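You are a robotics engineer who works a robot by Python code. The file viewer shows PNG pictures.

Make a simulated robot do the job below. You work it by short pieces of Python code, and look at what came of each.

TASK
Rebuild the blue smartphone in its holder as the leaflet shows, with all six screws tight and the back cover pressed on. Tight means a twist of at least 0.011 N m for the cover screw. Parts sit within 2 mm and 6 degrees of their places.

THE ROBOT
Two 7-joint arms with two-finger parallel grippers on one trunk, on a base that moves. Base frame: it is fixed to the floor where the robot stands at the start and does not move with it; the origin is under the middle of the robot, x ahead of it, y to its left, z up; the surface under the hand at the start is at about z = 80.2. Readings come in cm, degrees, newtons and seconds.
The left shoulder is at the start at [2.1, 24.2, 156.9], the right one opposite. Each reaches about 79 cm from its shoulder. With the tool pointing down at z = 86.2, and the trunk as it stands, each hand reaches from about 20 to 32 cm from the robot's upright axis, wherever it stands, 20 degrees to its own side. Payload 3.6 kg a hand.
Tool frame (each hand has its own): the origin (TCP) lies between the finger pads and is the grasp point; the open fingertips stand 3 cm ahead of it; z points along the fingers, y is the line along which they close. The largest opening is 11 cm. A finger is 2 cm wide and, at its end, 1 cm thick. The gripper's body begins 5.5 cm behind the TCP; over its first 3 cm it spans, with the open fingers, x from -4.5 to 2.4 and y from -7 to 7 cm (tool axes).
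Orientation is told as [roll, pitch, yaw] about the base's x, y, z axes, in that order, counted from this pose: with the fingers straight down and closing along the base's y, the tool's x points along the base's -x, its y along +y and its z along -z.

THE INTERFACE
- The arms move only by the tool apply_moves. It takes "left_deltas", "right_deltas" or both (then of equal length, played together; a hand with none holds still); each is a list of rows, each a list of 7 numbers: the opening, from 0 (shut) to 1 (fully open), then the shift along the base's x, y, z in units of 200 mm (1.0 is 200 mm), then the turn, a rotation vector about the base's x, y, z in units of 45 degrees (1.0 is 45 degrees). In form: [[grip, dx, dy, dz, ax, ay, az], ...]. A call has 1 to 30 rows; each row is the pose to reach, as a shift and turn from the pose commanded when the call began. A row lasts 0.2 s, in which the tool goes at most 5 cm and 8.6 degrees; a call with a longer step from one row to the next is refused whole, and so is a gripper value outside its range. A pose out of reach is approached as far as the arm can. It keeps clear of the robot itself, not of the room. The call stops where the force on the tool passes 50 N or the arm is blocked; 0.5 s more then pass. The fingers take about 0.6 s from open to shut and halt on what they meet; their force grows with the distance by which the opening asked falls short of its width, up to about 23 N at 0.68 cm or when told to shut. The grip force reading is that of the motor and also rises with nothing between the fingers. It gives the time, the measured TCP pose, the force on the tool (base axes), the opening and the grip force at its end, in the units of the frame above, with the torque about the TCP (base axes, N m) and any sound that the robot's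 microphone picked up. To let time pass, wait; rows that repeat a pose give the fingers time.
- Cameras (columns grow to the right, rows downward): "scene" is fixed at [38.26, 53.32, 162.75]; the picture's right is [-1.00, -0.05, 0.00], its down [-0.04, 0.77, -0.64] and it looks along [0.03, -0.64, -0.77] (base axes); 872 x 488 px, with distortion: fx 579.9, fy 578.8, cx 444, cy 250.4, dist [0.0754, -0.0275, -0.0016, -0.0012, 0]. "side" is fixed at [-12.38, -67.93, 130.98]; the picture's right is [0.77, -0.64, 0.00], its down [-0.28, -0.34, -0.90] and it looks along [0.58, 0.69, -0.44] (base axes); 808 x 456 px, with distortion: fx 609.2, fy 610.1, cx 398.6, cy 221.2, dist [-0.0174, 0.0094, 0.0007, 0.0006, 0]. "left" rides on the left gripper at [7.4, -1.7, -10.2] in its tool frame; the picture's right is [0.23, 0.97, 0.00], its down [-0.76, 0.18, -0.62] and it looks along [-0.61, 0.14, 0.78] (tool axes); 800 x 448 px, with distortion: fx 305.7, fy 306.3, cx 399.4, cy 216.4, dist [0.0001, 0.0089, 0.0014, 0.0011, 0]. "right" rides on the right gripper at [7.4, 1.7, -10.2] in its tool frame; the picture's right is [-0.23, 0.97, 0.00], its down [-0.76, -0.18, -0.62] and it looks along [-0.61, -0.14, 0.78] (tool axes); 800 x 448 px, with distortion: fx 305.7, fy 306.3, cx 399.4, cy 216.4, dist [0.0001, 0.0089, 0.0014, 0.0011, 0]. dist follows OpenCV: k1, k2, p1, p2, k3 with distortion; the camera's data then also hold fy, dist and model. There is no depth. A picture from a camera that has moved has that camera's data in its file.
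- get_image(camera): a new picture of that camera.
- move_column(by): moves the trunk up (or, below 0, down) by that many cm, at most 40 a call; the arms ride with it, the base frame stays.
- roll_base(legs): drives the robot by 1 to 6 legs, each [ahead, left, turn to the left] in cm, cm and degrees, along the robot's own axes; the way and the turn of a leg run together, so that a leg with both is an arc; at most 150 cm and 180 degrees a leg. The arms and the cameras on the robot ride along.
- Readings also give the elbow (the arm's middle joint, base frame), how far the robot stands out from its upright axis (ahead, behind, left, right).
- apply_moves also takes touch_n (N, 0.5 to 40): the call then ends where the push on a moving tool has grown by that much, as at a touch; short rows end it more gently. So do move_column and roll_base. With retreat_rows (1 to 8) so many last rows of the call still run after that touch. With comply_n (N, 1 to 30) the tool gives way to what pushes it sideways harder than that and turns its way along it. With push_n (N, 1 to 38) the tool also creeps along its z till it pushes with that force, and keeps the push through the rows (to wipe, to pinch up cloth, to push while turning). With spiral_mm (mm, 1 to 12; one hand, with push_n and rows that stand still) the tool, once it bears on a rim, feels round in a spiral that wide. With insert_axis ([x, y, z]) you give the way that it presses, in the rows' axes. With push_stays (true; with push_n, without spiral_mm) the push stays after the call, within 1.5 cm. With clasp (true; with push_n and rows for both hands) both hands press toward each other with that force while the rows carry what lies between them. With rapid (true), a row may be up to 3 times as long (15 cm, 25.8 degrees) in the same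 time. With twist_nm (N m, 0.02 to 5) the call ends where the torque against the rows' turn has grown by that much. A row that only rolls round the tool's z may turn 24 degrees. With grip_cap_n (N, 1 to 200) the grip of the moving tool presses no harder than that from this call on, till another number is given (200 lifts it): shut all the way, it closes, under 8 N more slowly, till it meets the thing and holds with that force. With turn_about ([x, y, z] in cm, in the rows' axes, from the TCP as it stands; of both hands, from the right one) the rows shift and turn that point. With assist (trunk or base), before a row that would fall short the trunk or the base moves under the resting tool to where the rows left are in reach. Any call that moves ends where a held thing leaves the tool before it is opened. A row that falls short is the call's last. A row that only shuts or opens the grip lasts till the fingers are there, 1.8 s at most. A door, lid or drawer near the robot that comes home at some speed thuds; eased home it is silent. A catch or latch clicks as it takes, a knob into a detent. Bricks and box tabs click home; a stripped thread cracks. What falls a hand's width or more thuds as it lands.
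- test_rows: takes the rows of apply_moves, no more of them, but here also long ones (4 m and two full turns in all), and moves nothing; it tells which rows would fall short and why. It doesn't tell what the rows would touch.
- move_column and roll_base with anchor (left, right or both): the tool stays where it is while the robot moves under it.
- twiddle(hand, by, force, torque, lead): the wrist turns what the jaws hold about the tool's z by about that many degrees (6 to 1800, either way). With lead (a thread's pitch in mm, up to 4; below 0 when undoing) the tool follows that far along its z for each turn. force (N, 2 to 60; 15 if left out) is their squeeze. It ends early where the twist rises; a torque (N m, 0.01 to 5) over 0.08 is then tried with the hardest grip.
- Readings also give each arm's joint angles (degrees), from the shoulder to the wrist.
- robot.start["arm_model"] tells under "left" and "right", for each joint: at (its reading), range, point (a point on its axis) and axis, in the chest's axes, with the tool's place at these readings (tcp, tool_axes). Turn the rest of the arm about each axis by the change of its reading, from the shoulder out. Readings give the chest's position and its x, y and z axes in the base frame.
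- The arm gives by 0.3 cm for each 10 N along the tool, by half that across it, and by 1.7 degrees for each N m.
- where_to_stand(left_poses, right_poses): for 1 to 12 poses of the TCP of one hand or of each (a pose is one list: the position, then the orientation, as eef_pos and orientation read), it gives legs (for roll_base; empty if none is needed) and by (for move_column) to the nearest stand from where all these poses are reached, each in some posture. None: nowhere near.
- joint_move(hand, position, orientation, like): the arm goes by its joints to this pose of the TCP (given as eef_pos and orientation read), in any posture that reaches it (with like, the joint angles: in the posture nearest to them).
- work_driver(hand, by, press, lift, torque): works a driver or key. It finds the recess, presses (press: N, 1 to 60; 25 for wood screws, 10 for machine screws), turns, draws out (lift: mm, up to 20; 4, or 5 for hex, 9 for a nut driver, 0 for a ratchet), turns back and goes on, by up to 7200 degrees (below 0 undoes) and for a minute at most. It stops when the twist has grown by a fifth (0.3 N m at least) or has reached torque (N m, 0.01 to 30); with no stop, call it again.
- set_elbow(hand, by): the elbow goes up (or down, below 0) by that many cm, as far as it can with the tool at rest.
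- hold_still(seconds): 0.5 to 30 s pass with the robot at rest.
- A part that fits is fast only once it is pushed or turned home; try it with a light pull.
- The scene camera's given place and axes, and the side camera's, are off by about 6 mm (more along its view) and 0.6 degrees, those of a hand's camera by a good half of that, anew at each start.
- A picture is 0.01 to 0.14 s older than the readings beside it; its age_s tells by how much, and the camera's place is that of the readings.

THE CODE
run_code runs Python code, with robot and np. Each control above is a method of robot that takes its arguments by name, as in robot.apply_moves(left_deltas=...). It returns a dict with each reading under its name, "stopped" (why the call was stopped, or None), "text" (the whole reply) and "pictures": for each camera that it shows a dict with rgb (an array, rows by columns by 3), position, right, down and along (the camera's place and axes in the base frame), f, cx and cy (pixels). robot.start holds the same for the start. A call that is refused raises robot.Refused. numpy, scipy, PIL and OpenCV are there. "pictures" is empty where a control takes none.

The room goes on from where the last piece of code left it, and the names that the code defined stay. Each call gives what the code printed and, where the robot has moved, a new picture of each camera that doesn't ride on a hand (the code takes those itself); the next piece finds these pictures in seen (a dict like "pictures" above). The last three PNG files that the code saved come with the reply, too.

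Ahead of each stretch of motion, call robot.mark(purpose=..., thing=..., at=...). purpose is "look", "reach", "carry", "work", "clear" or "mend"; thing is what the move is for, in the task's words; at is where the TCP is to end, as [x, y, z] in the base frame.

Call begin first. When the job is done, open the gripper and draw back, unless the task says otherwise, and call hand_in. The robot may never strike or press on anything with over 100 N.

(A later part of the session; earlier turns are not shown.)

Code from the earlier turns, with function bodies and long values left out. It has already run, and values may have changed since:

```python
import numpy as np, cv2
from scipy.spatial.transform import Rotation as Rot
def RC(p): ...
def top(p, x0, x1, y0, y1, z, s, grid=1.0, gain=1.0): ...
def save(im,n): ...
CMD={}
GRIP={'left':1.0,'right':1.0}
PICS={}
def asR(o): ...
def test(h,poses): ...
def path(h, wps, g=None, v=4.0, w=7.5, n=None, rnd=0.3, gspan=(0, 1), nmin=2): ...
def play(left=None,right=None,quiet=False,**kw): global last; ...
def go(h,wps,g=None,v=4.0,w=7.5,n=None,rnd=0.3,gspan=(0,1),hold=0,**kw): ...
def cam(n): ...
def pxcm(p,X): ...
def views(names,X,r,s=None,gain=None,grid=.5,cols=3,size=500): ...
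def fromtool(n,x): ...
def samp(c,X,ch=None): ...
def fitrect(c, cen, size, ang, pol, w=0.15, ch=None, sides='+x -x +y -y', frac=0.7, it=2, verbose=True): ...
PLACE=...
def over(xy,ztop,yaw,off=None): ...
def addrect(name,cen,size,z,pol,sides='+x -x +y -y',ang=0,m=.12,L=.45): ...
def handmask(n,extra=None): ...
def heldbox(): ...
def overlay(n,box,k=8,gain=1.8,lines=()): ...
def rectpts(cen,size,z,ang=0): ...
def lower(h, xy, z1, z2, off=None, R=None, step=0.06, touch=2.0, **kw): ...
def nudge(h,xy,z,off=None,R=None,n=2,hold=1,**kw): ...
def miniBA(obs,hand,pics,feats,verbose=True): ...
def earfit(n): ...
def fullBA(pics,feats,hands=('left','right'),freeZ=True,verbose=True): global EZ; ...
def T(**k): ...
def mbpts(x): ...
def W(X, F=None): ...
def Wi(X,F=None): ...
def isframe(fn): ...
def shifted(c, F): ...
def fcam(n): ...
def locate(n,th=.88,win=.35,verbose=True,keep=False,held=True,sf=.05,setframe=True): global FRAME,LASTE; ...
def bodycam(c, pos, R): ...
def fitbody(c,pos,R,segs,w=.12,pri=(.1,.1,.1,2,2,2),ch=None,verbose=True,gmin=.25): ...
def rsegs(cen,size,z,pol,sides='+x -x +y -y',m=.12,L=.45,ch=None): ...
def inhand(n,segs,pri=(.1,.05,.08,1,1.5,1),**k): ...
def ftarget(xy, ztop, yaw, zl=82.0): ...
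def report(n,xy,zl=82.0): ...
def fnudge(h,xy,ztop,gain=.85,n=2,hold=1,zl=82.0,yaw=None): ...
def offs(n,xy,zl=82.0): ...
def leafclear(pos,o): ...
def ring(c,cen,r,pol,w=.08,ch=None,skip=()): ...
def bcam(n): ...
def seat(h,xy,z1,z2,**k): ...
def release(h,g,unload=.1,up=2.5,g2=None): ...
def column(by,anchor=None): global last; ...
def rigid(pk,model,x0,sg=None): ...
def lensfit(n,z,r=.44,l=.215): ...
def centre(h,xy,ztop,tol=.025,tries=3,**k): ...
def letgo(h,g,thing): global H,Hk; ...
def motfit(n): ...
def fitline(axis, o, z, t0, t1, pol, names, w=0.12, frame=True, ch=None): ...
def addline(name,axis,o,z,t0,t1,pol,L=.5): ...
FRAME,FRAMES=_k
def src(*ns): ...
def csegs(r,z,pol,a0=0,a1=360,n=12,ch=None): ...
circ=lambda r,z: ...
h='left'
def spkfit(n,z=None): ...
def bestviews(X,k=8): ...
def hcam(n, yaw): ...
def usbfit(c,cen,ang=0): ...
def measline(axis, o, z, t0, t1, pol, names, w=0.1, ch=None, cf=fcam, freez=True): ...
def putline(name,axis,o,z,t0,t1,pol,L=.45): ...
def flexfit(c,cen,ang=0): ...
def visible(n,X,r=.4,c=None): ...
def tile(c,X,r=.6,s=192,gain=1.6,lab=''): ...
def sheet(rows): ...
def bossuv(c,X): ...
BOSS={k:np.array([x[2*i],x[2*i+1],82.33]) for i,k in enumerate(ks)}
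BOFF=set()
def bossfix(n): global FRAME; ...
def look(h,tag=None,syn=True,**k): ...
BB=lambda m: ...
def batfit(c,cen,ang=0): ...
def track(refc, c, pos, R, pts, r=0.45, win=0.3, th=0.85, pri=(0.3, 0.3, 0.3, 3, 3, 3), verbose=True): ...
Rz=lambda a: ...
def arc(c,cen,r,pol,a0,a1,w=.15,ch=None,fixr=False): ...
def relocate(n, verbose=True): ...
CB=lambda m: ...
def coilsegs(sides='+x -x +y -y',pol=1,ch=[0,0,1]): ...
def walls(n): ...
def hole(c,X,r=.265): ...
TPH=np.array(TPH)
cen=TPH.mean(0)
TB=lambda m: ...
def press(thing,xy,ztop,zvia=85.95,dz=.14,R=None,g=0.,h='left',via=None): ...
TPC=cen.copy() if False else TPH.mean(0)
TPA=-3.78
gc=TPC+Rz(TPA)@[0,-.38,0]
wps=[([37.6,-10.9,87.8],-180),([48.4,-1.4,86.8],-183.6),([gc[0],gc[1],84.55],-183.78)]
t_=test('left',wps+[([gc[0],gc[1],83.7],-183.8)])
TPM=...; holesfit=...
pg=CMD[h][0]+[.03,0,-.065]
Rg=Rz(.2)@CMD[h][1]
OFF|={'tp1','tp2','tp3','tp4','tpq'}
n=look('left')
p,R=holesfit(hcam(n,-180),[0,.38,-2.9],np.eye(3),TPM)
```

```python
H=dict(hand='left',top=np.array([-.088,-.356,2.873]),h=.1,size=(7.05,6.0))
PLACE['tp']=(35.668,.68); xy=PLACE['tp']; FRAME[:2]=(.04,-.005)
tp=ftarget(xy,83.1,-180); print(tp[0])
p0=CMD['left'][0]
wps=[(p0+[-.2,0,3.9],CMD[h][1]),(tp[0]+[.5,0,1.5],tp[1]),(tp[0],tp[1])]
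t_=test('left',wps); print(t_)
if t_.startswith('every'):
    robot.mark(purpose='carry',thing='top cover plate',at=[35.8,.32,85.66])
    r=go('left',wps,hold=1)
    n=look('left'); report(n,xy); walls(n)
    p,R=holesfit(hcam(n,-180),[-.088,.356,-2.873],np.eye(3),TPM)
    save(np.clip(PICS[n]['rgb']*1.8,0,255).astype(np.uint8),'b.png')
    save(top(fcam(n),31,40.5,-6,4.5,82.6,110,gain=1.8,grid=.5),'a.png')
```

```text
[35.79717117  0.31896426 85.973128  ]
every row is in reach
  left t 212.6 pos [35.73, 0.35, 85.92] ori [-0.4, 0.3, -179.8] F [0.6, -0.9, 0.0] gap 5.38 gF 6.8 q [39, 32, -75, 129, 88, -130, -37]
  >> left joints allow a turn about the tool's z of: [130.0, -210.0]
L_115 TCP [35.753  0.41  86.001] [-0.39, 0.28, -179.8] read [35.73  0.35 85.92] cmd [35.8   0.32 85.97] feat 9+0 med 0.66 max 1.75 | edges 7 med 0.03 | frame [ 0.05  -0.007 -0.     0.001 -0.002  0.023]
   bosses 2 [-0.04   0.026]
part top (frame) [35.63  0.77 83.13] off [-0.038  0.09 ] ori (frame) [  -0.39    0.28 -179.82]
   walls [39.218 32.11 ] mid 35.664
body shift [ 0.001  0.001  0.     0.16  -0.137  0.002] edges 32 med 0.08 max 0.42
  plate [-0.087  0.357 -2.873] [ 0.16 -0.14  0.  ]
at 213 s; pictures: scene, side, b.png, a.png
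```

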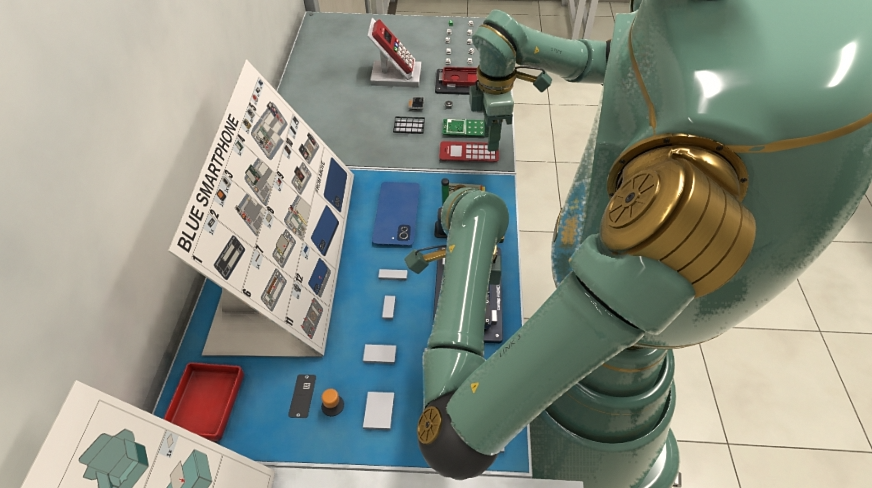

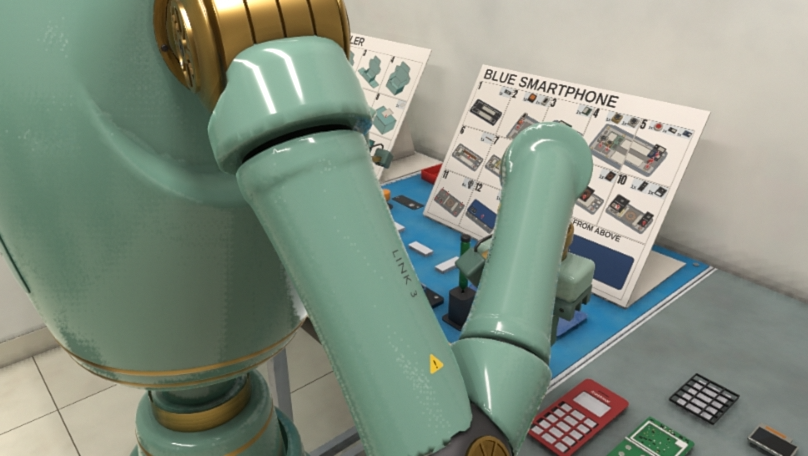

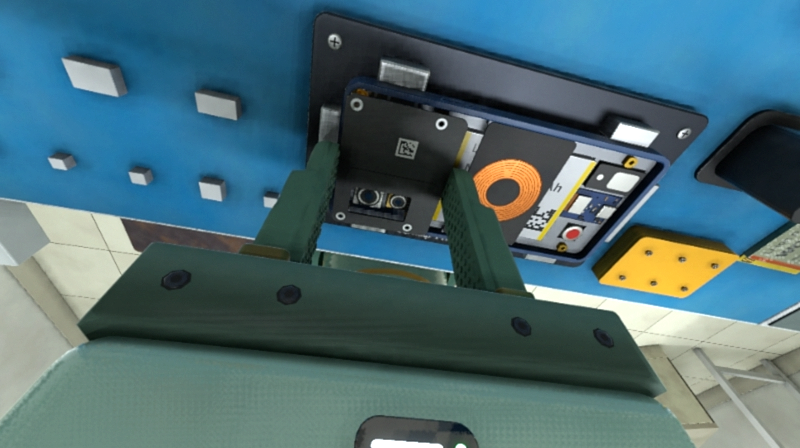

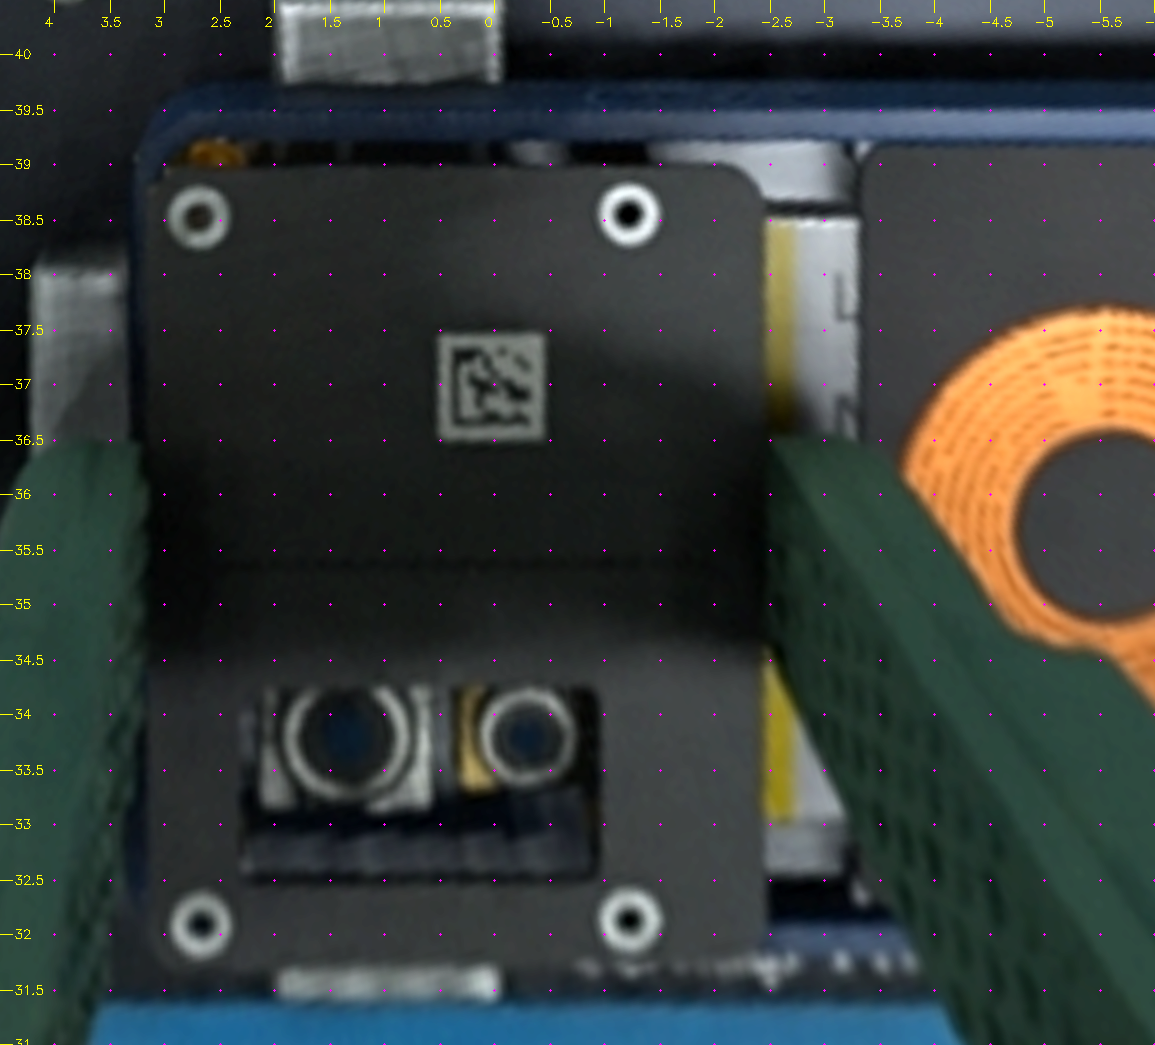

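```python
print(PLACE)
def lensc(c):
    a=arc(c,[33.75,1.33,82.58],.41,1,0,340,w=.08); b=arc(c,[33.75,-.32,82.58],.32,1,0,340,w=.08); return a,b
def holec(c,X):
    cen=np.array(X,float)
    return arc(c,cen,.1,1,0,340,w=.06,ch=[1,1,0])
for m in ('L_109','L_110','L_111','L_115'):
    c=fcam(m); a,b=lensc(c); print(m,a[0].round(3),round(a[1],3),round(a[2],3),b[0].round(3),round(b[1],3),round(b[2],3),c['position'].round(1))
    if m!='L_115':
        for k in ('b1','b2','b4','b5'):
            if visible(m,BOSS[k],.33): u=bossuv(c,BOSS[k]); v=holec(c,BOSS[k]); print('    ',k,(u[0]-BOSS[k]).round(3)[:2],round(u[2],3),'hole',(v[0]-BOSS[k]).round(3)[:2],round(v[1],3))
for m in ('L_56','L_88','L_79','L_83','L_41','L_99'):
    c=fcam(m)
    for k in BOSS:
        if visible(m,BOSS[k],.33) and pxcm(c,BOSS[k])>17: u=bossuv(c,BOSS[k]); v=holec(c,BOSS[k]); print(m,k,'hole-outer',(v[0]-u[0]).round(3)[:2],round(v[1],3),'slope',((BOSS[k]-c['position'])[:2]/(c['position'][2]-82.33)).round(2))
```

```text
{'ear': (37.363, 2.305), 'fc': (35.763, 2.305), 'mb': (36.663, 0.008), 'c1': (33.771, 1.363), 'c2': (33.77, -0.281), 'spk': (37.645, -11.18), 'usb': (35.655, -11.185), 'mot': (33.709, -11.22), 'flex': (35.75, -5.67), 'bat': (35.665, -6.01), 'con': (37.55, -1.46), 'coil': (35.66, -5.625), 'tp': (35.668, 0.68)}
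L_109 [33.736  1.415 82.58 ] 0.441 0.104 [33.737 -0.353 82.58 ] 0.337 0.081 [44.5  2.  95.5]
     b1 [ 0.022 -0.011] 0.072 hole [-0.057 -0.067] 0.092
     b2 [-0.022 -0.028] 0.048 hole [-0.017 -0.042] 0.099
L_110 [33.761  1.349 82.58 ] 0.429 0.008 [33.764 -0.292 82.58 ] 0.315 0.011 [43.3 -7.7 95.6]
     b1 [ 0.009 -0.043] 0.107 hole [-0.045 -0.046] 0.082
     b2 [-0.028 -0.009] 0.041 hole [-0.031 -0.018] 0.094
     b4 [-0.018 -0.023] 0.053 hole [-0.02  -0.031] 0.077
     b5 [-0.015 -0.037] 0.076 hole [-0.02  -0.021] 0.083
L_111 [33.772  1.367 82.58 ] 0.424 0.018 [33.768 -0.279 82.58 ] 0.313 0.016 [45.  -9.7 95.5]
     b1 [ 0.005 -0.024] 0.072 hole [-0.036 -0.028] 0.09
     b2 [-0.038 -0.006] 0.042 hole [-0.034 -0.016] 0.088
     b4 [-0.017  0.002] 0.023 hole [-0.016 -0.007] 0.08
     b5 [-0.021 -0.006] 0.064 hole [-0.02   0.004] 0.079
L_115 [33.783  1.343 82.58 ] 0.442 0.008 [33.781 -0.3   82.58 ] 0.319 0.012 [43.4  1.9 96.2]
L_56 b3 hole-outer [ 0.001 -0.021] 0.092 slope [0.63 0.1 ]
L_56 b4 hole-outer [ 0.003 -0.02 ] 0.096 slope [0.17 1.12]
L_56 b5 hole-outer [ 0.007 -0.016] 0.101 slope [0.17 0.85]
L_56 b6 hole-outer [-0.008 -0.022] 0.14 slope [0.17 0.1 ]
L_88 b4 hole-outer [ 0.003 -0.029] 0.094 slope [0.36 0.77]
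L_88 b5 hole-outer [ 0.003 -0.011] 0.095 slope [0.36 0.49]
L_88 b6 hole-outer [ 0.002 -0.025] 0.09 slope [ 0.36 -0.28]
L_79 b2 hole-outer [-0.001 -0.019] 0.093 slope [ 0.36 -0.25]
L_79 b5 hole-outer [-0.001 -0.017] 0.117 slope [-0.12 -0.25]
L_83 b4 hole-outer [ 0.01  -0.021] 0.096 slope [0.34 0.74]
L_83 b5 hole-outer [-0.001 -0.01 ] 0.099 slope [0.34 0.46]
L_83 b6 hole-outer [ 0.01  -0.028] 0.091 slope [ 0.35 -0.28]
L_41 b5 hole-outer [ 0.012 -0.021] 0.089 slope [ 0.49 -0.07]
L_41 b6 hole-outer [-0.011 -0.023] 0.09 slope [ 0.49 -0.82]
L_99 b1 hole-outer [-0.05   0.012] 0.091 slope [-0.33  0.5 ]
L_99 b2 hole-outer [-0.004 -0.009] 0.096 slope [-0.33  0.22]
L_99 b3 hole-outer [ 0.005 -0.019] 0.104 slope [-0.33 -0.53]
L_99 b4 hole-outer [-0.004 -0.03 ] 0.086 slope [-0.79  0.49]
at 213 s; pictures: none, as the robot has not moved
```

```python
def tpoff(n):
    a,b=lensc(fcam(n)); corr=np.array([33.77,.541])-(a[0]+b[0])[:2]/2
    p,R=holesfit(fcam(n),Wi(fromtool(n,H['top'])) if H else [35.665,.7,82.42],np.eye(3),TPM,verbose=False)
    e=Rot.from_matrix(R).as_euler('xyz',degrees=True); o=p[:2]+corr-[35.655,.705]
    print('   lens corr',corr.round(3),round(a[2],3),round(b[2],3),'plate off',o.round(3),'z',p[2].round(3),'ori',e.round(2)); return o,p[2],e
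tpoff(n)
p0,Ra=CMD[h]; Rt=Rot.from_rotvec(np.radians([.35,-.15,-.15])).as_matrix()@Ra
r=go(h,[(p0+[.025,-.09,-.28],Rt)],n=3,hold=2)
n=look('left'); o,z,e=tpoff(n)
```

```text
lens corr [-0.012  0.02 ] 0.008 0.012 plate off [-0.037  0.085] z 83.13 ori [ 0.55 -0.41  0.18]
  left t 213.7 pos [35.8, 0.04, 85.72] ori [-0.3, 0.2, -179.7] F [0.5, 0.1, 0.5] gap 5.38 gF 6.3 q [39, 32, -75, 128, 87, -129, -37]
  >> left_mean force: [-0.05, -0.03, 0.17]
  >> right_mean force: [-0.24, -0.28, -0.02]
  >> left joints allow a turn about the tool's z of: [130.0, -210.0]
L_116 TCP [35.818  0.208 85.786] [-0.35, 0.32, -179.77] read [35.8   0.04 85.72] cmd [35.78  0.32 85.72] feat 10+0 med 0.62 max 1.72 | edges 7 med 0.04 | frame [ 0.041 -0.006  0.001 -0.004  0.005  0.033]
   bosses 1 [-0.028  0.028]
   lens corr [-0.007  0.012] 0.006 0.01 plate off [ 0.047 -0.125] z 82.919 ori [ 0.48 -0.48  0.2 ]
at 214 s; pictures: scene, side
```

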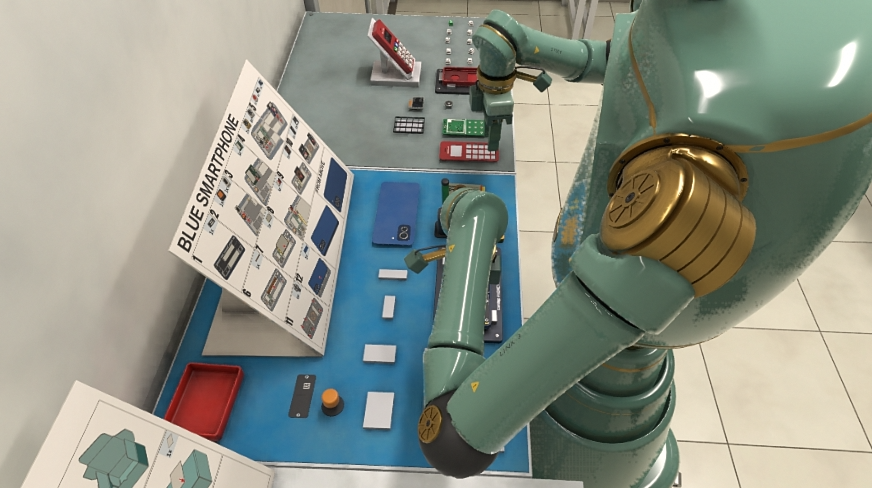

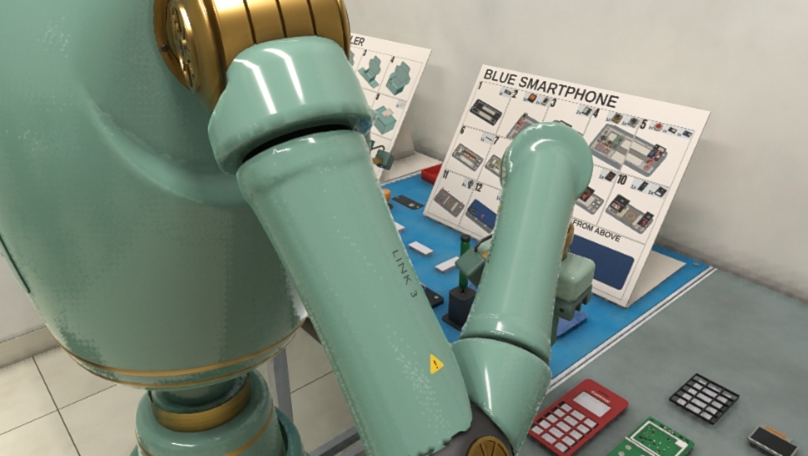

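```python
p0,Ra=CMD[h]; Rt=Rot.from_rotvec(np.radians([-.4,.42,-.15])).as_matrix()@Ra
r=go(h,[(p0+[-.01,.09,-.11],Rt)],n=2,hold=2)
n=look('left'); o,z,e=tpoff(n)
```

```text
left t 214.6 pos [35.78, 0.22, 85.67] ori [-0.3, -0.1, 179.9] F [0.2, -0.2, 0.7] gap 5.38 gF 6.5 q [39, 32, -74, 128, 88, -129, -38]
  >> left_mean force: [-0.44, -0.29, 1.84]
  >> right_mean force: [0.03, 0.12, 0.66]
  >> left joints allow a turn about the tool's z of: [130.0, -210.0]
L_117 TCP [35.775  0.29  85.665] [-0.35, -0.15, 179.77] read [35.78  0.22 85.67] cmd [35.81  0.3  85.68] feat 10+0 med 0.48 max 1.77 | edges 7 med 0.04 | frame [ 0.041 -0.006  0.    -0.004  0.004  0.035]
   bosses 1 [-0.024  0.023]
   lens corr [-0.015  0.006] 0.006 0.01 plate off [-0.024 -0.046] z 82.797 ori [ 0.5   0.03 -0.27]
at 215 s; pictures: scene, side
```

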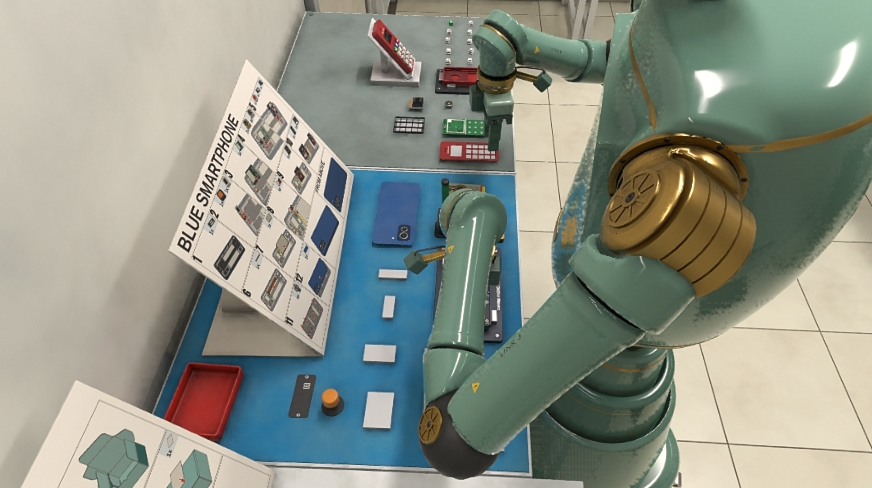

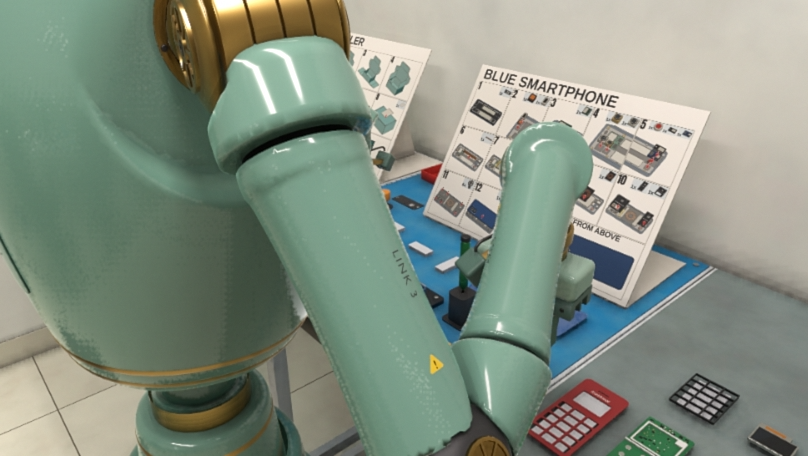

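```python
p0,Ra=CMD[h]
robot.mark(purpose='clear',thing='top cover plate',at=list(p0+[0,0,.3]))
r=play(left=[(p0+[.01,0,.02],Ra,.522),(p0+[.01,0,.04],Ra,.522),(p0+[.01,0,.1],Ra,.522),(p0+[.01,0,.3],Ra,.522)]); Hk=H; H={}
BOFF|={'b1','b2','b4','b5'}; OFF|={'b1','b2','b4','b5'}
n=look('left'); o,z,e=tpoff(n)
save(top(fcam(n),31,40.5,-6,4.5,82.43,110,gain=1.8,grid=.5),'a.png')
```

```text
left t 215.7 pos [35.65, 0.12, 85.87] ori [-0.2, -0.2, 179.9] F [-0.2, 0.2, 0.3] gap 5.76 gF 0.1 q [39, 32, -74, 129, 88, -129, -38]
  >> left joints allow a turn about the tool's z of: [130.0, -210.0]
L_118 TCP [35.678  0.263 85.848] [-0.18, -0.18, 179.76] read [35.65  0.12 85.87] cmd [35.78  0.29 85.96] feat 10+0 med 0.71 max 1.55 | edges 8 med 0.02 | frame [ 0.05   0.006 -0.     0.001 -0.002  0.078]
   bosses 2 [-0.038  0.023]
   lens corr [-0.006  0.027] 0.01 0.009 plate off [-0.007 -0.052] z 82.432 ori [ 0.15 -0.05 -0.26]
at 216 s; pictures: scene, side, a.png
```

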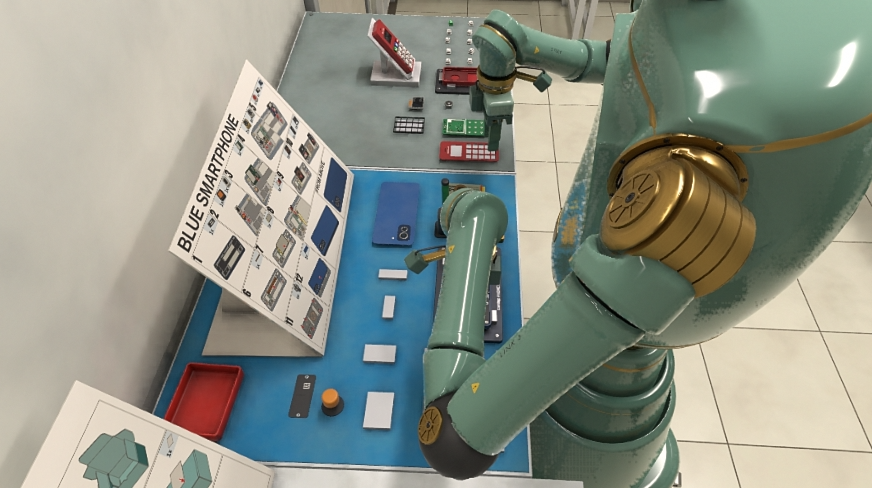

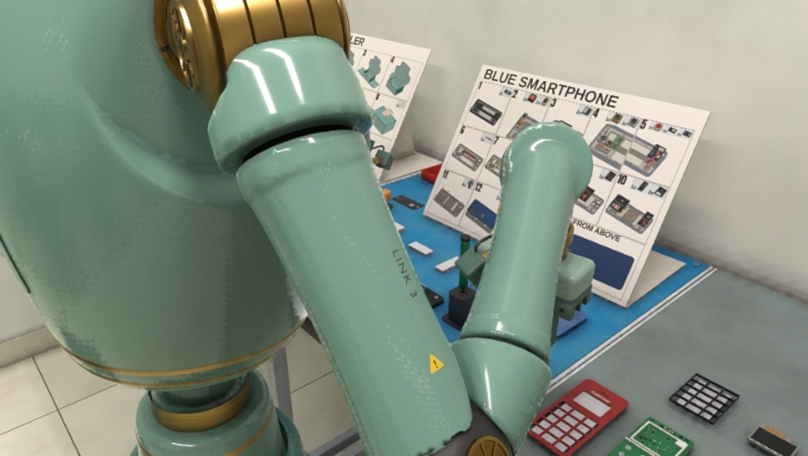

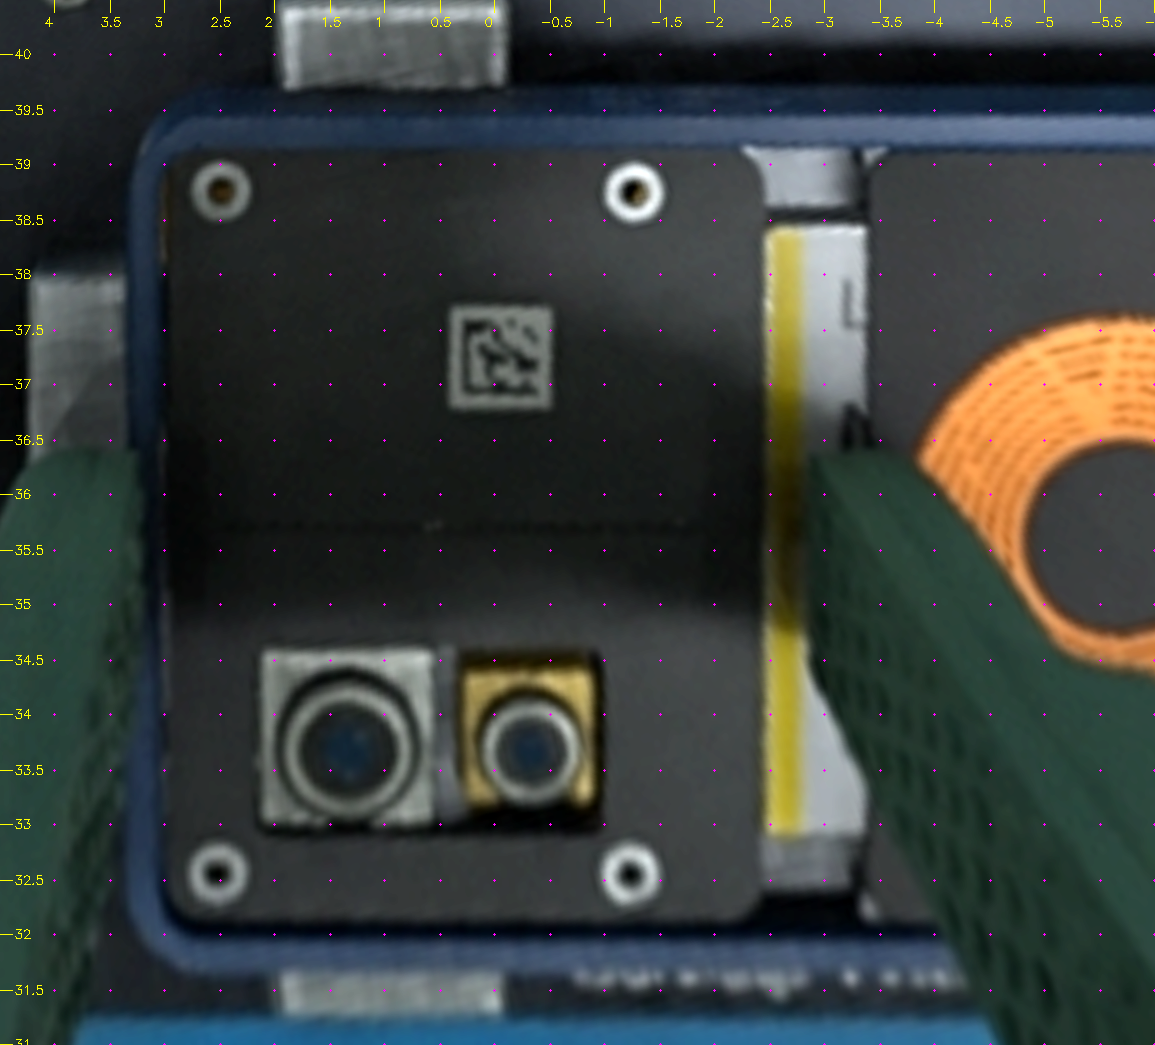

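```python
p0,Ra=CMD[h]
robot.mark(purpose='work',thing='top cover plate',at=[36.3,.35,85.35])
q=np.array([36.3,.3,0]); g0=GRIP[h]
rows=[(np.array([36.,.28,86.1]),Ra,0.),(q+[0,0,86.15],Ra,0.),(q+[0,0,86.1],Ra,0.),(q+[0,0,86.0],Ra,0.),(q+[0,0,85.8],Ra,0.),(q+[0,0,85.6],Ra,0.),(q+[0,0,85.45],Ra,0.)]+[(q+[0,0,85.35],Ra,0.)]*3
r=play(left=rows,grip_cap_n=12)
n=look('left',syn=False); o,z,e=tpoff(n)
save(top(fcam(n),31,40.5,-6,4.5,82.43,110,gain=1.8,grid=.5),'a.png')
```

```text
left t 218.1 pos [36.45, 0.3, 85.44] ori [0.1, -0.2, 179.8] F [-1.0, -1.0, 4.2] gap 0.0 gF 1.2 q [38, 33, -74, 128, 87, -127, -41]
  >> left_mean force: [-0.44, -0.32, 3.96]
  >> right_mean force: [-0.17, -0.23, 0.16]
  >> left joints allow a turn about the tool's z of: [130.0, -210.0]
  >> heard: snap
L_119 TCP [36.429  0.364 85.518] [0.04, -0.22, 179.76] read [36.45  0.3  85.44] cmd [36.3   0.3  85.35] feat 11+0 med 0.50 max 2.18 | edges 9 med 0.04 | frame [ 0.042  0.002  0.001 -0.005  0.006  0.084]
   bosses 2 [-0.04  0.04]
   lens corr [-0.034  0.001] 0.091 0.116 plate off [-0.032 -0.045] z 82.408 ori [ 0.37  0.2  -0.55]
at 218 s; pictures: scene, side, a.png
```

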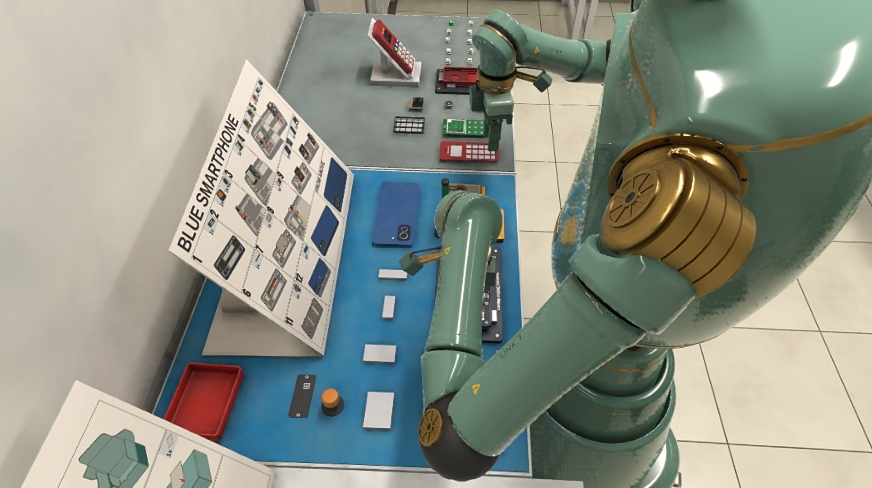

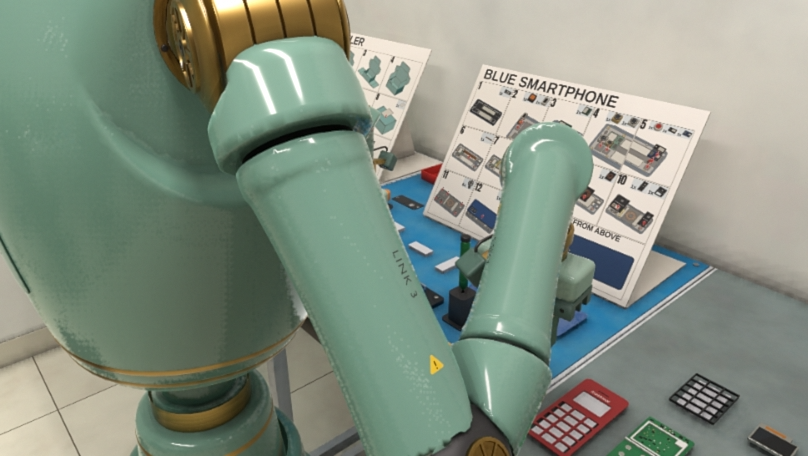

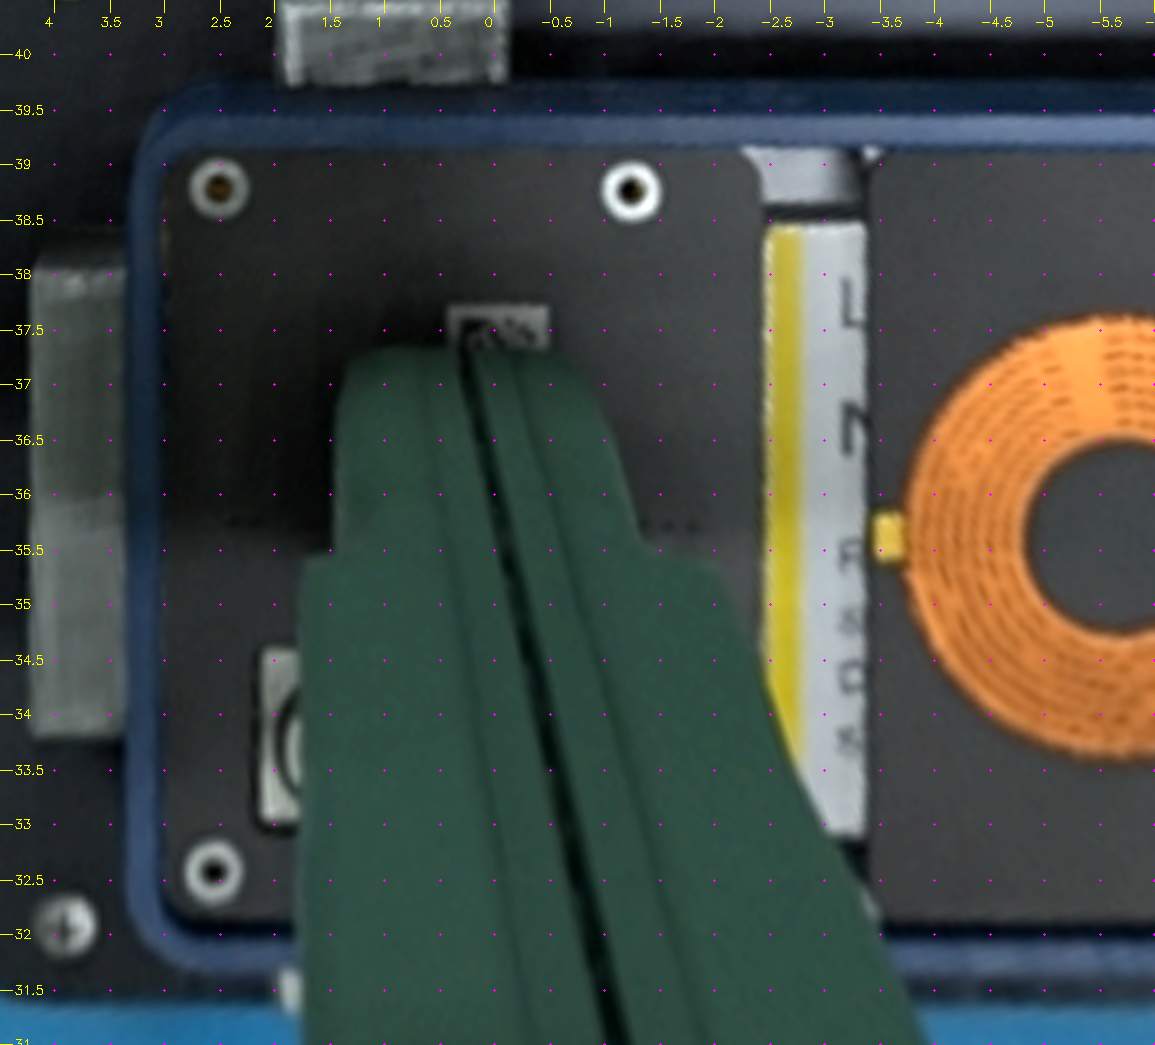

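```python
CMD[h]=(np.array([36.4,.35,85.38]),CMD[h][1])
wps=[([36.8,.6,88.5],-177),([50,9,89.8],-125),([60.4,15.0,88.6],-90.5),([60.565,15.08,84.4],-90)]
pp=path('left',wps); print(len(pp),min(leafclear(p,R) for p,R,g in pp),leafclear([60.565,15.08,83.2],-90))
t_=test('left',wps+[([60.565,15.08,83.15],-90)]); print(t_)
if t_.startswith('every'):
    robot.mark(purpose='reach',thing='bottom cover plate',at=[60.565,15.08,83.19])
    r=go('left',wps,g=.325,gspan=(.25,.7),hold=1)
    n=look('left')
    save(np.clip(PICS[n]['rgb']*1.5,0,255).astype(np.uint8),'b.png')
    save(views([n],[60.56,15.58,80.26],4.2,size=900,cols=1,grid=.5),'a.png')
    BPM=np.array([[3.1,0,0],[-3.1,0,0]])
    p,R=holesfit(cam(n),[60.565,15.58,80.265],Rz(-90),BPM,pri=(.3,.3,.3,.01,.3,2))
```

```text
16 0.96 1.69
every row is in reach
  left t 221.8 pos [60.65, 15.01, 84.33] ori [0.3, -0.1, -90.1] F [-0.4, 0.6, 0.4] gap 3.58 gF 0.1 q [46, 44, -52, 89, 90, -106, -10]
  >> left joints allow a turn about the tool's z of: [160.0, -180.0]
L_120 TCP [60.613 15.016 84.38 ] [0.32, -0.14, -90.09] read [60.65 15.01 84.33] cmd [60.56 15.08 84.4 ] feat 3+0 med 0.21 max 0.26
body shift [ 0.028 -0.002 -0.058  0.     0.036 -0.264] edges 16 med 0.05 max 0.15
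  plate [60.563 15.552 80.207] [ -0.     0.04 -90.26]
at 222 s; pictures: scene, side, b.png, a.png
```

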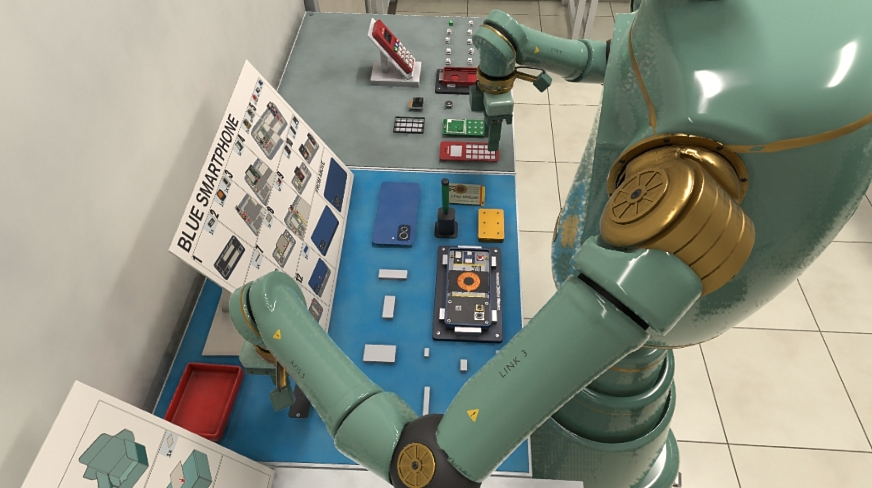

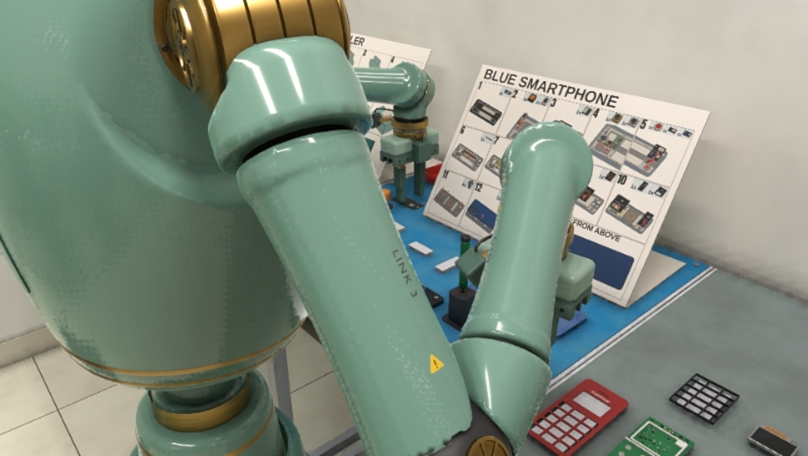

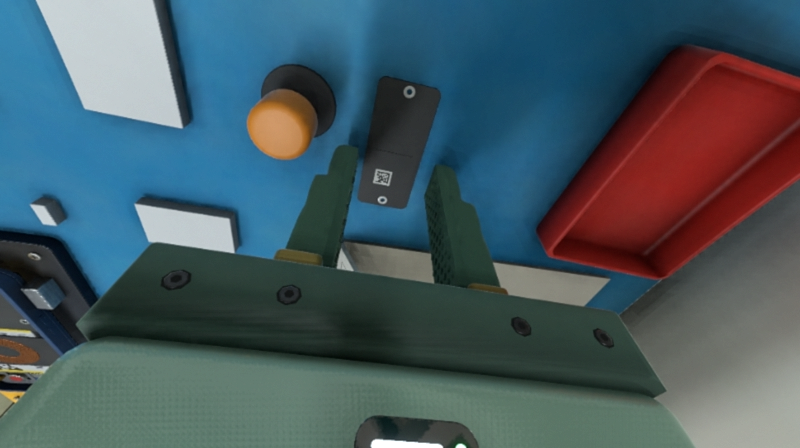

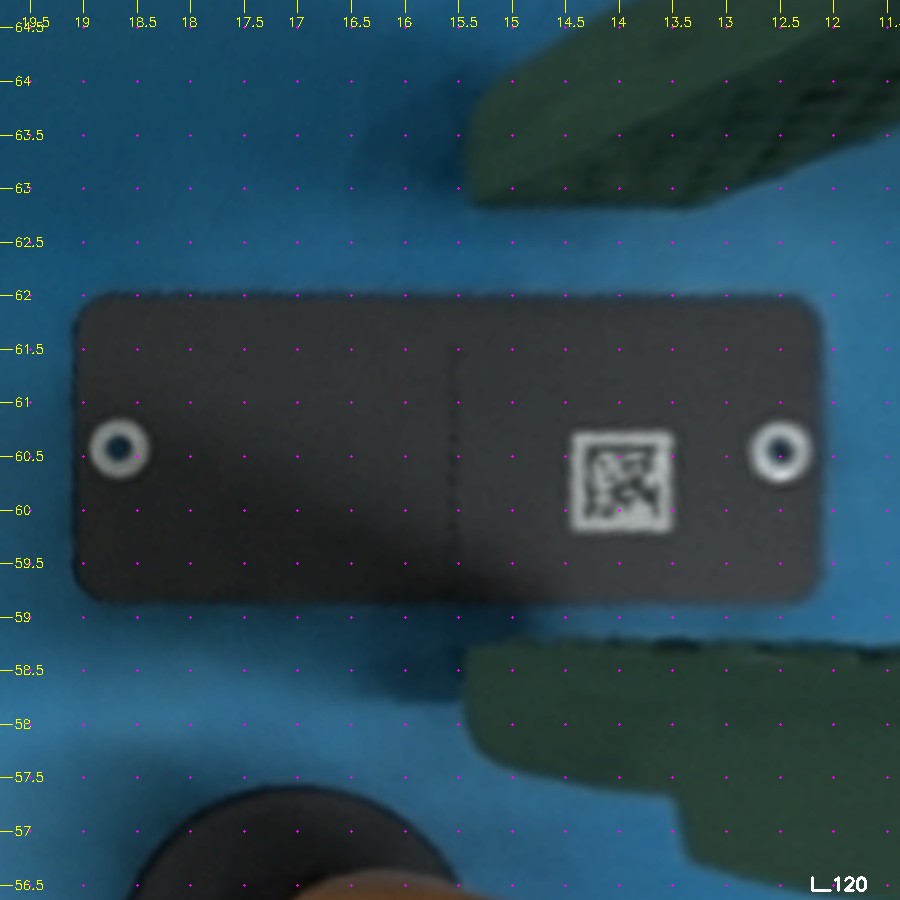

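```python
p0,Ra=CMD[h]; Rt=asR([.15,-.05,-90.15]); q=np.array([60.575,15.06,0])
r=play(left=[(q+[0,0,83.95],Rt,GRIP[h]),(q+[0,0,83.5],Rt,GRIP[h]),(q+[0,0,83.27],Rt,GRIP[h])]+[(q+[0,0,83.15],Rt,GRIP[h])]*3)
n=look('left')
```

```text
left t 223.1 pos [60.57, 14.91, 83.29] ori [-0.3, 0.4, -90.1] F [0.0, 0.6, 0.2] gap 3.58 gF 0.0 q [45, 43, -53, 87, 88, -105, -12]
  >> left_mean force: [0.34, 0.09, -0.09]
  >> right_mean force: [-0.34, 0.19, 0.31]
  >> left joints allow a turn about the tool's z of: [160.0, -180.0]
L_121 TCP [60.549 15.009 83.276] [-0.28, 0.41, -90.09] read [60.57 14.91 83.29] cmd [60.58 15.06 83.15] feat 3+0 med 0.23 max 0.26
at 223 s; pictures: scene, side
```

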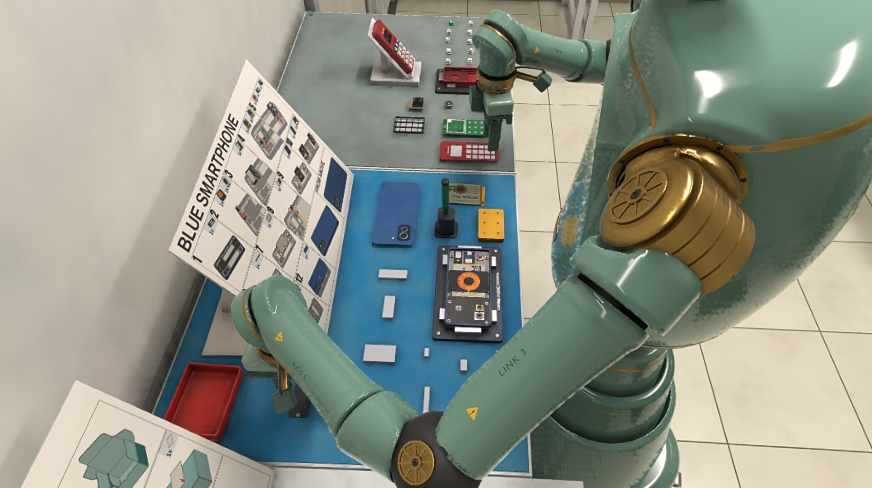

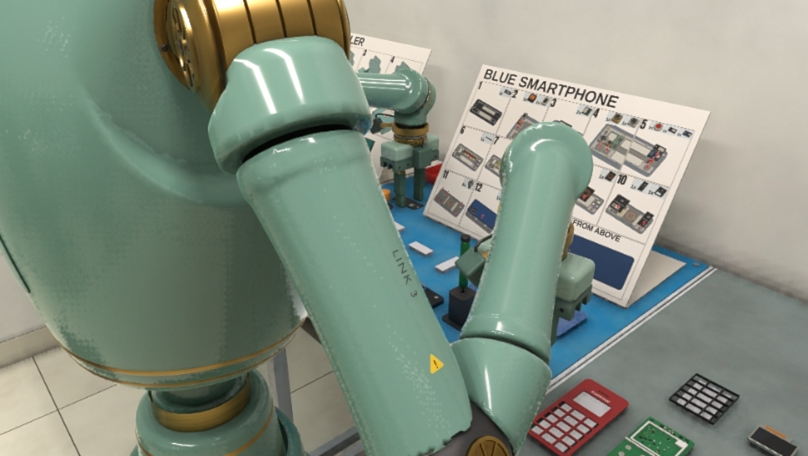

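```python
p0,Ra=CMD[h]; Rt=asR([-.12,.2,-90.15]); pg=p0+[.01,.02,-.135]
r=play(left=[(pg,Rt,GRIP[h]),(pg,Rt,GRIP[h]),(pg,Rt,0.0),(pg,Rt,0.0),(pg,Rt,0.0)],grip_cap_n=10)
n=look('left')
OFF|={'bh1','bh2','bpq'}
p,R=holesfit(hcam(n,0),[-.55,0,-2.93],np.eye(3),BPM,pri=(.3,.3,.05,.01,.5,2))
save(top(hcam(n,0),-4.5,4,-3,3,p[2],110,grid=.5,gain=2),'a.png')
```

```text
left t 224.7 pos [60.62, 15.04, 83.14] ori [0.0, -0.1, -89.8] F [-1.4, 0.1, 3.6] gap 2.87 gF 7.6 q [45, 43, -53, 87, 88, -104, -12]
  >> left_mean force: [-1.05, -0.09, 4.0]
  >> right_mean force: [0.03, -0.01, -0.14]
  >> left joints allow a turn about the tool's z of: [160.0, -180.0]
L_122 TCP [60.562 15.098 83.197] [0.02, -0.1, -89.86] read [60.62 15.04 83.14] cmd [60.56 15.03 83.14] feat 3+0 med 0.09 max 0.20
body shift [ 0.065 -0.001 -0.004  0.     0.437 -0.14 ] edges 16 med 0.04 max 0.18
  plate [-0.485 -0.001 -2.934] [-0.    0.44 -0.14]
at 225 s; pictures: scene, side, a.png
```

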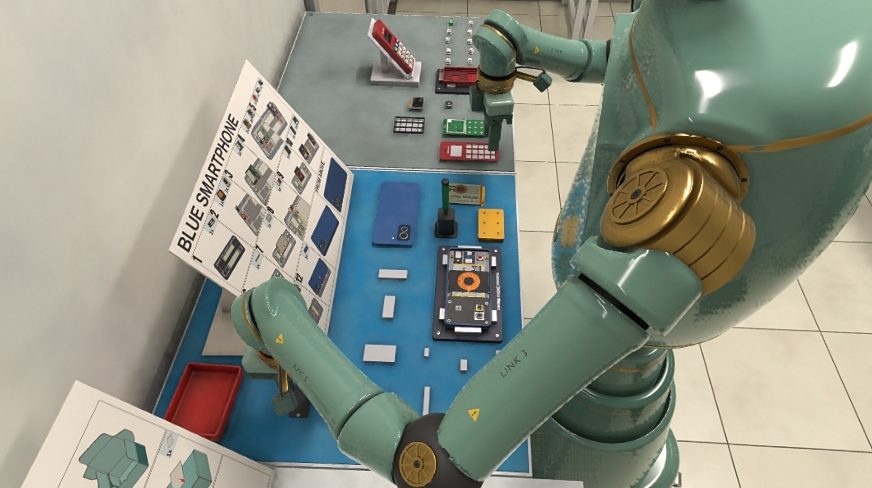

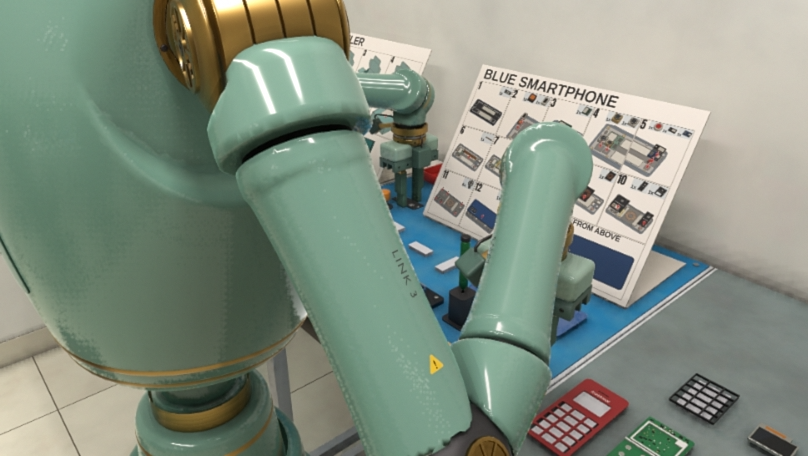

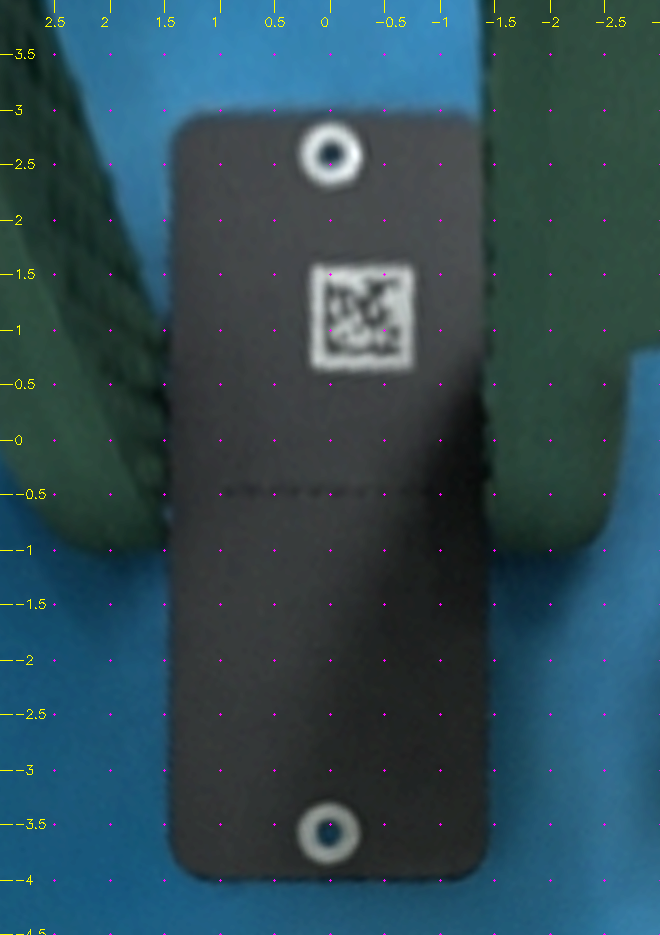

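```python
H=dict(hand='left',top=np.array([.487,0,2.935]),h=.1,size=(7.05,2.9))
PLACE['bp']=(35.668,-11.23); xy=PLACE['bp']; FRAME[:2]=(.035,-.005)
tp=ftarget(xy,83.1,0); print(tp[0])
p0=CMD['left'][0]-[0,0,.1]; CMD[h]=(p0,CMD[h][1])
wps=[(p0+[-.1,0,5.6],-90),([53,11,89.6],-70),(tp[0]+[.5,.7,1.9],-2),(tp[0],tp[1])]
pp=path('left',wps); print(len(pp),min(leafclear(p,R) for p,R,g in pp))
t_=test('left',wps); print(t_)
if t_.startswith('every'):
    robot.mark(purpose='carry',thing='bottom cover plate',at=[36.19,-11.24,85.68])
    r=go('left',wps,hold=1)
    n=look('left'); report(n,xy); walls(n)
    p,R=holesfit(hcam(n,0),[-.487,0,-2.935],np.eye(3),BPM,pri=(.3,.3,.05,.01,.5,2))
    save(np.clip(PICS[n]['rgb']*1.8,0,255).astype(np.uint8),'b.png')
    save(top(fcam(n),31,40.5,-13.6,3.6,82.43,90,gain=1.8,grid=.5),'a.png')
```

```text
[ 36.19967926 -11.23405356  86.03608855]
17 1.57
every row is in reach
  left t 228.4 pos [36.12, -11.26, 86.08] ori [0.1, 0.3, 0.2] F [-0.6, -0.4, 0.2] gap 2.87 gF 8.0 q [52, 12, -84, 111, 92, -124, 148]
  >> left joints allow a turn about the tool's z of: [320.0, -20.0]
L_123 TCP [ 36.161 -11.156  86.097] [0.14, 0.23, 0.12] read [ 36.12 -11.26  86.08] cmd [ 36.2  -11.23  86.04] feat 11+0 med 0.39 max 0.71 | edges 7 med 0.05 | frame [ 0.069 -0.005  0.     0.001  0.004  0.014]
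part top (frame) [ 35.592 -11.145  83.164] off [-0.076  0.085] ori (frame) [0.14 0.22 0.11]
   walls [39.127 32.074] mid 35.6
body shift [ 0.01   0.012 -0.025  0.    -0.001 -0.087] edges 16 med 0.09 max 0.27
  plate [-0.477  0.012 -2.96 ] [ 0.   -0.   -0.09]
at 228 s; pictures: scene, side, b.png, a.png
```

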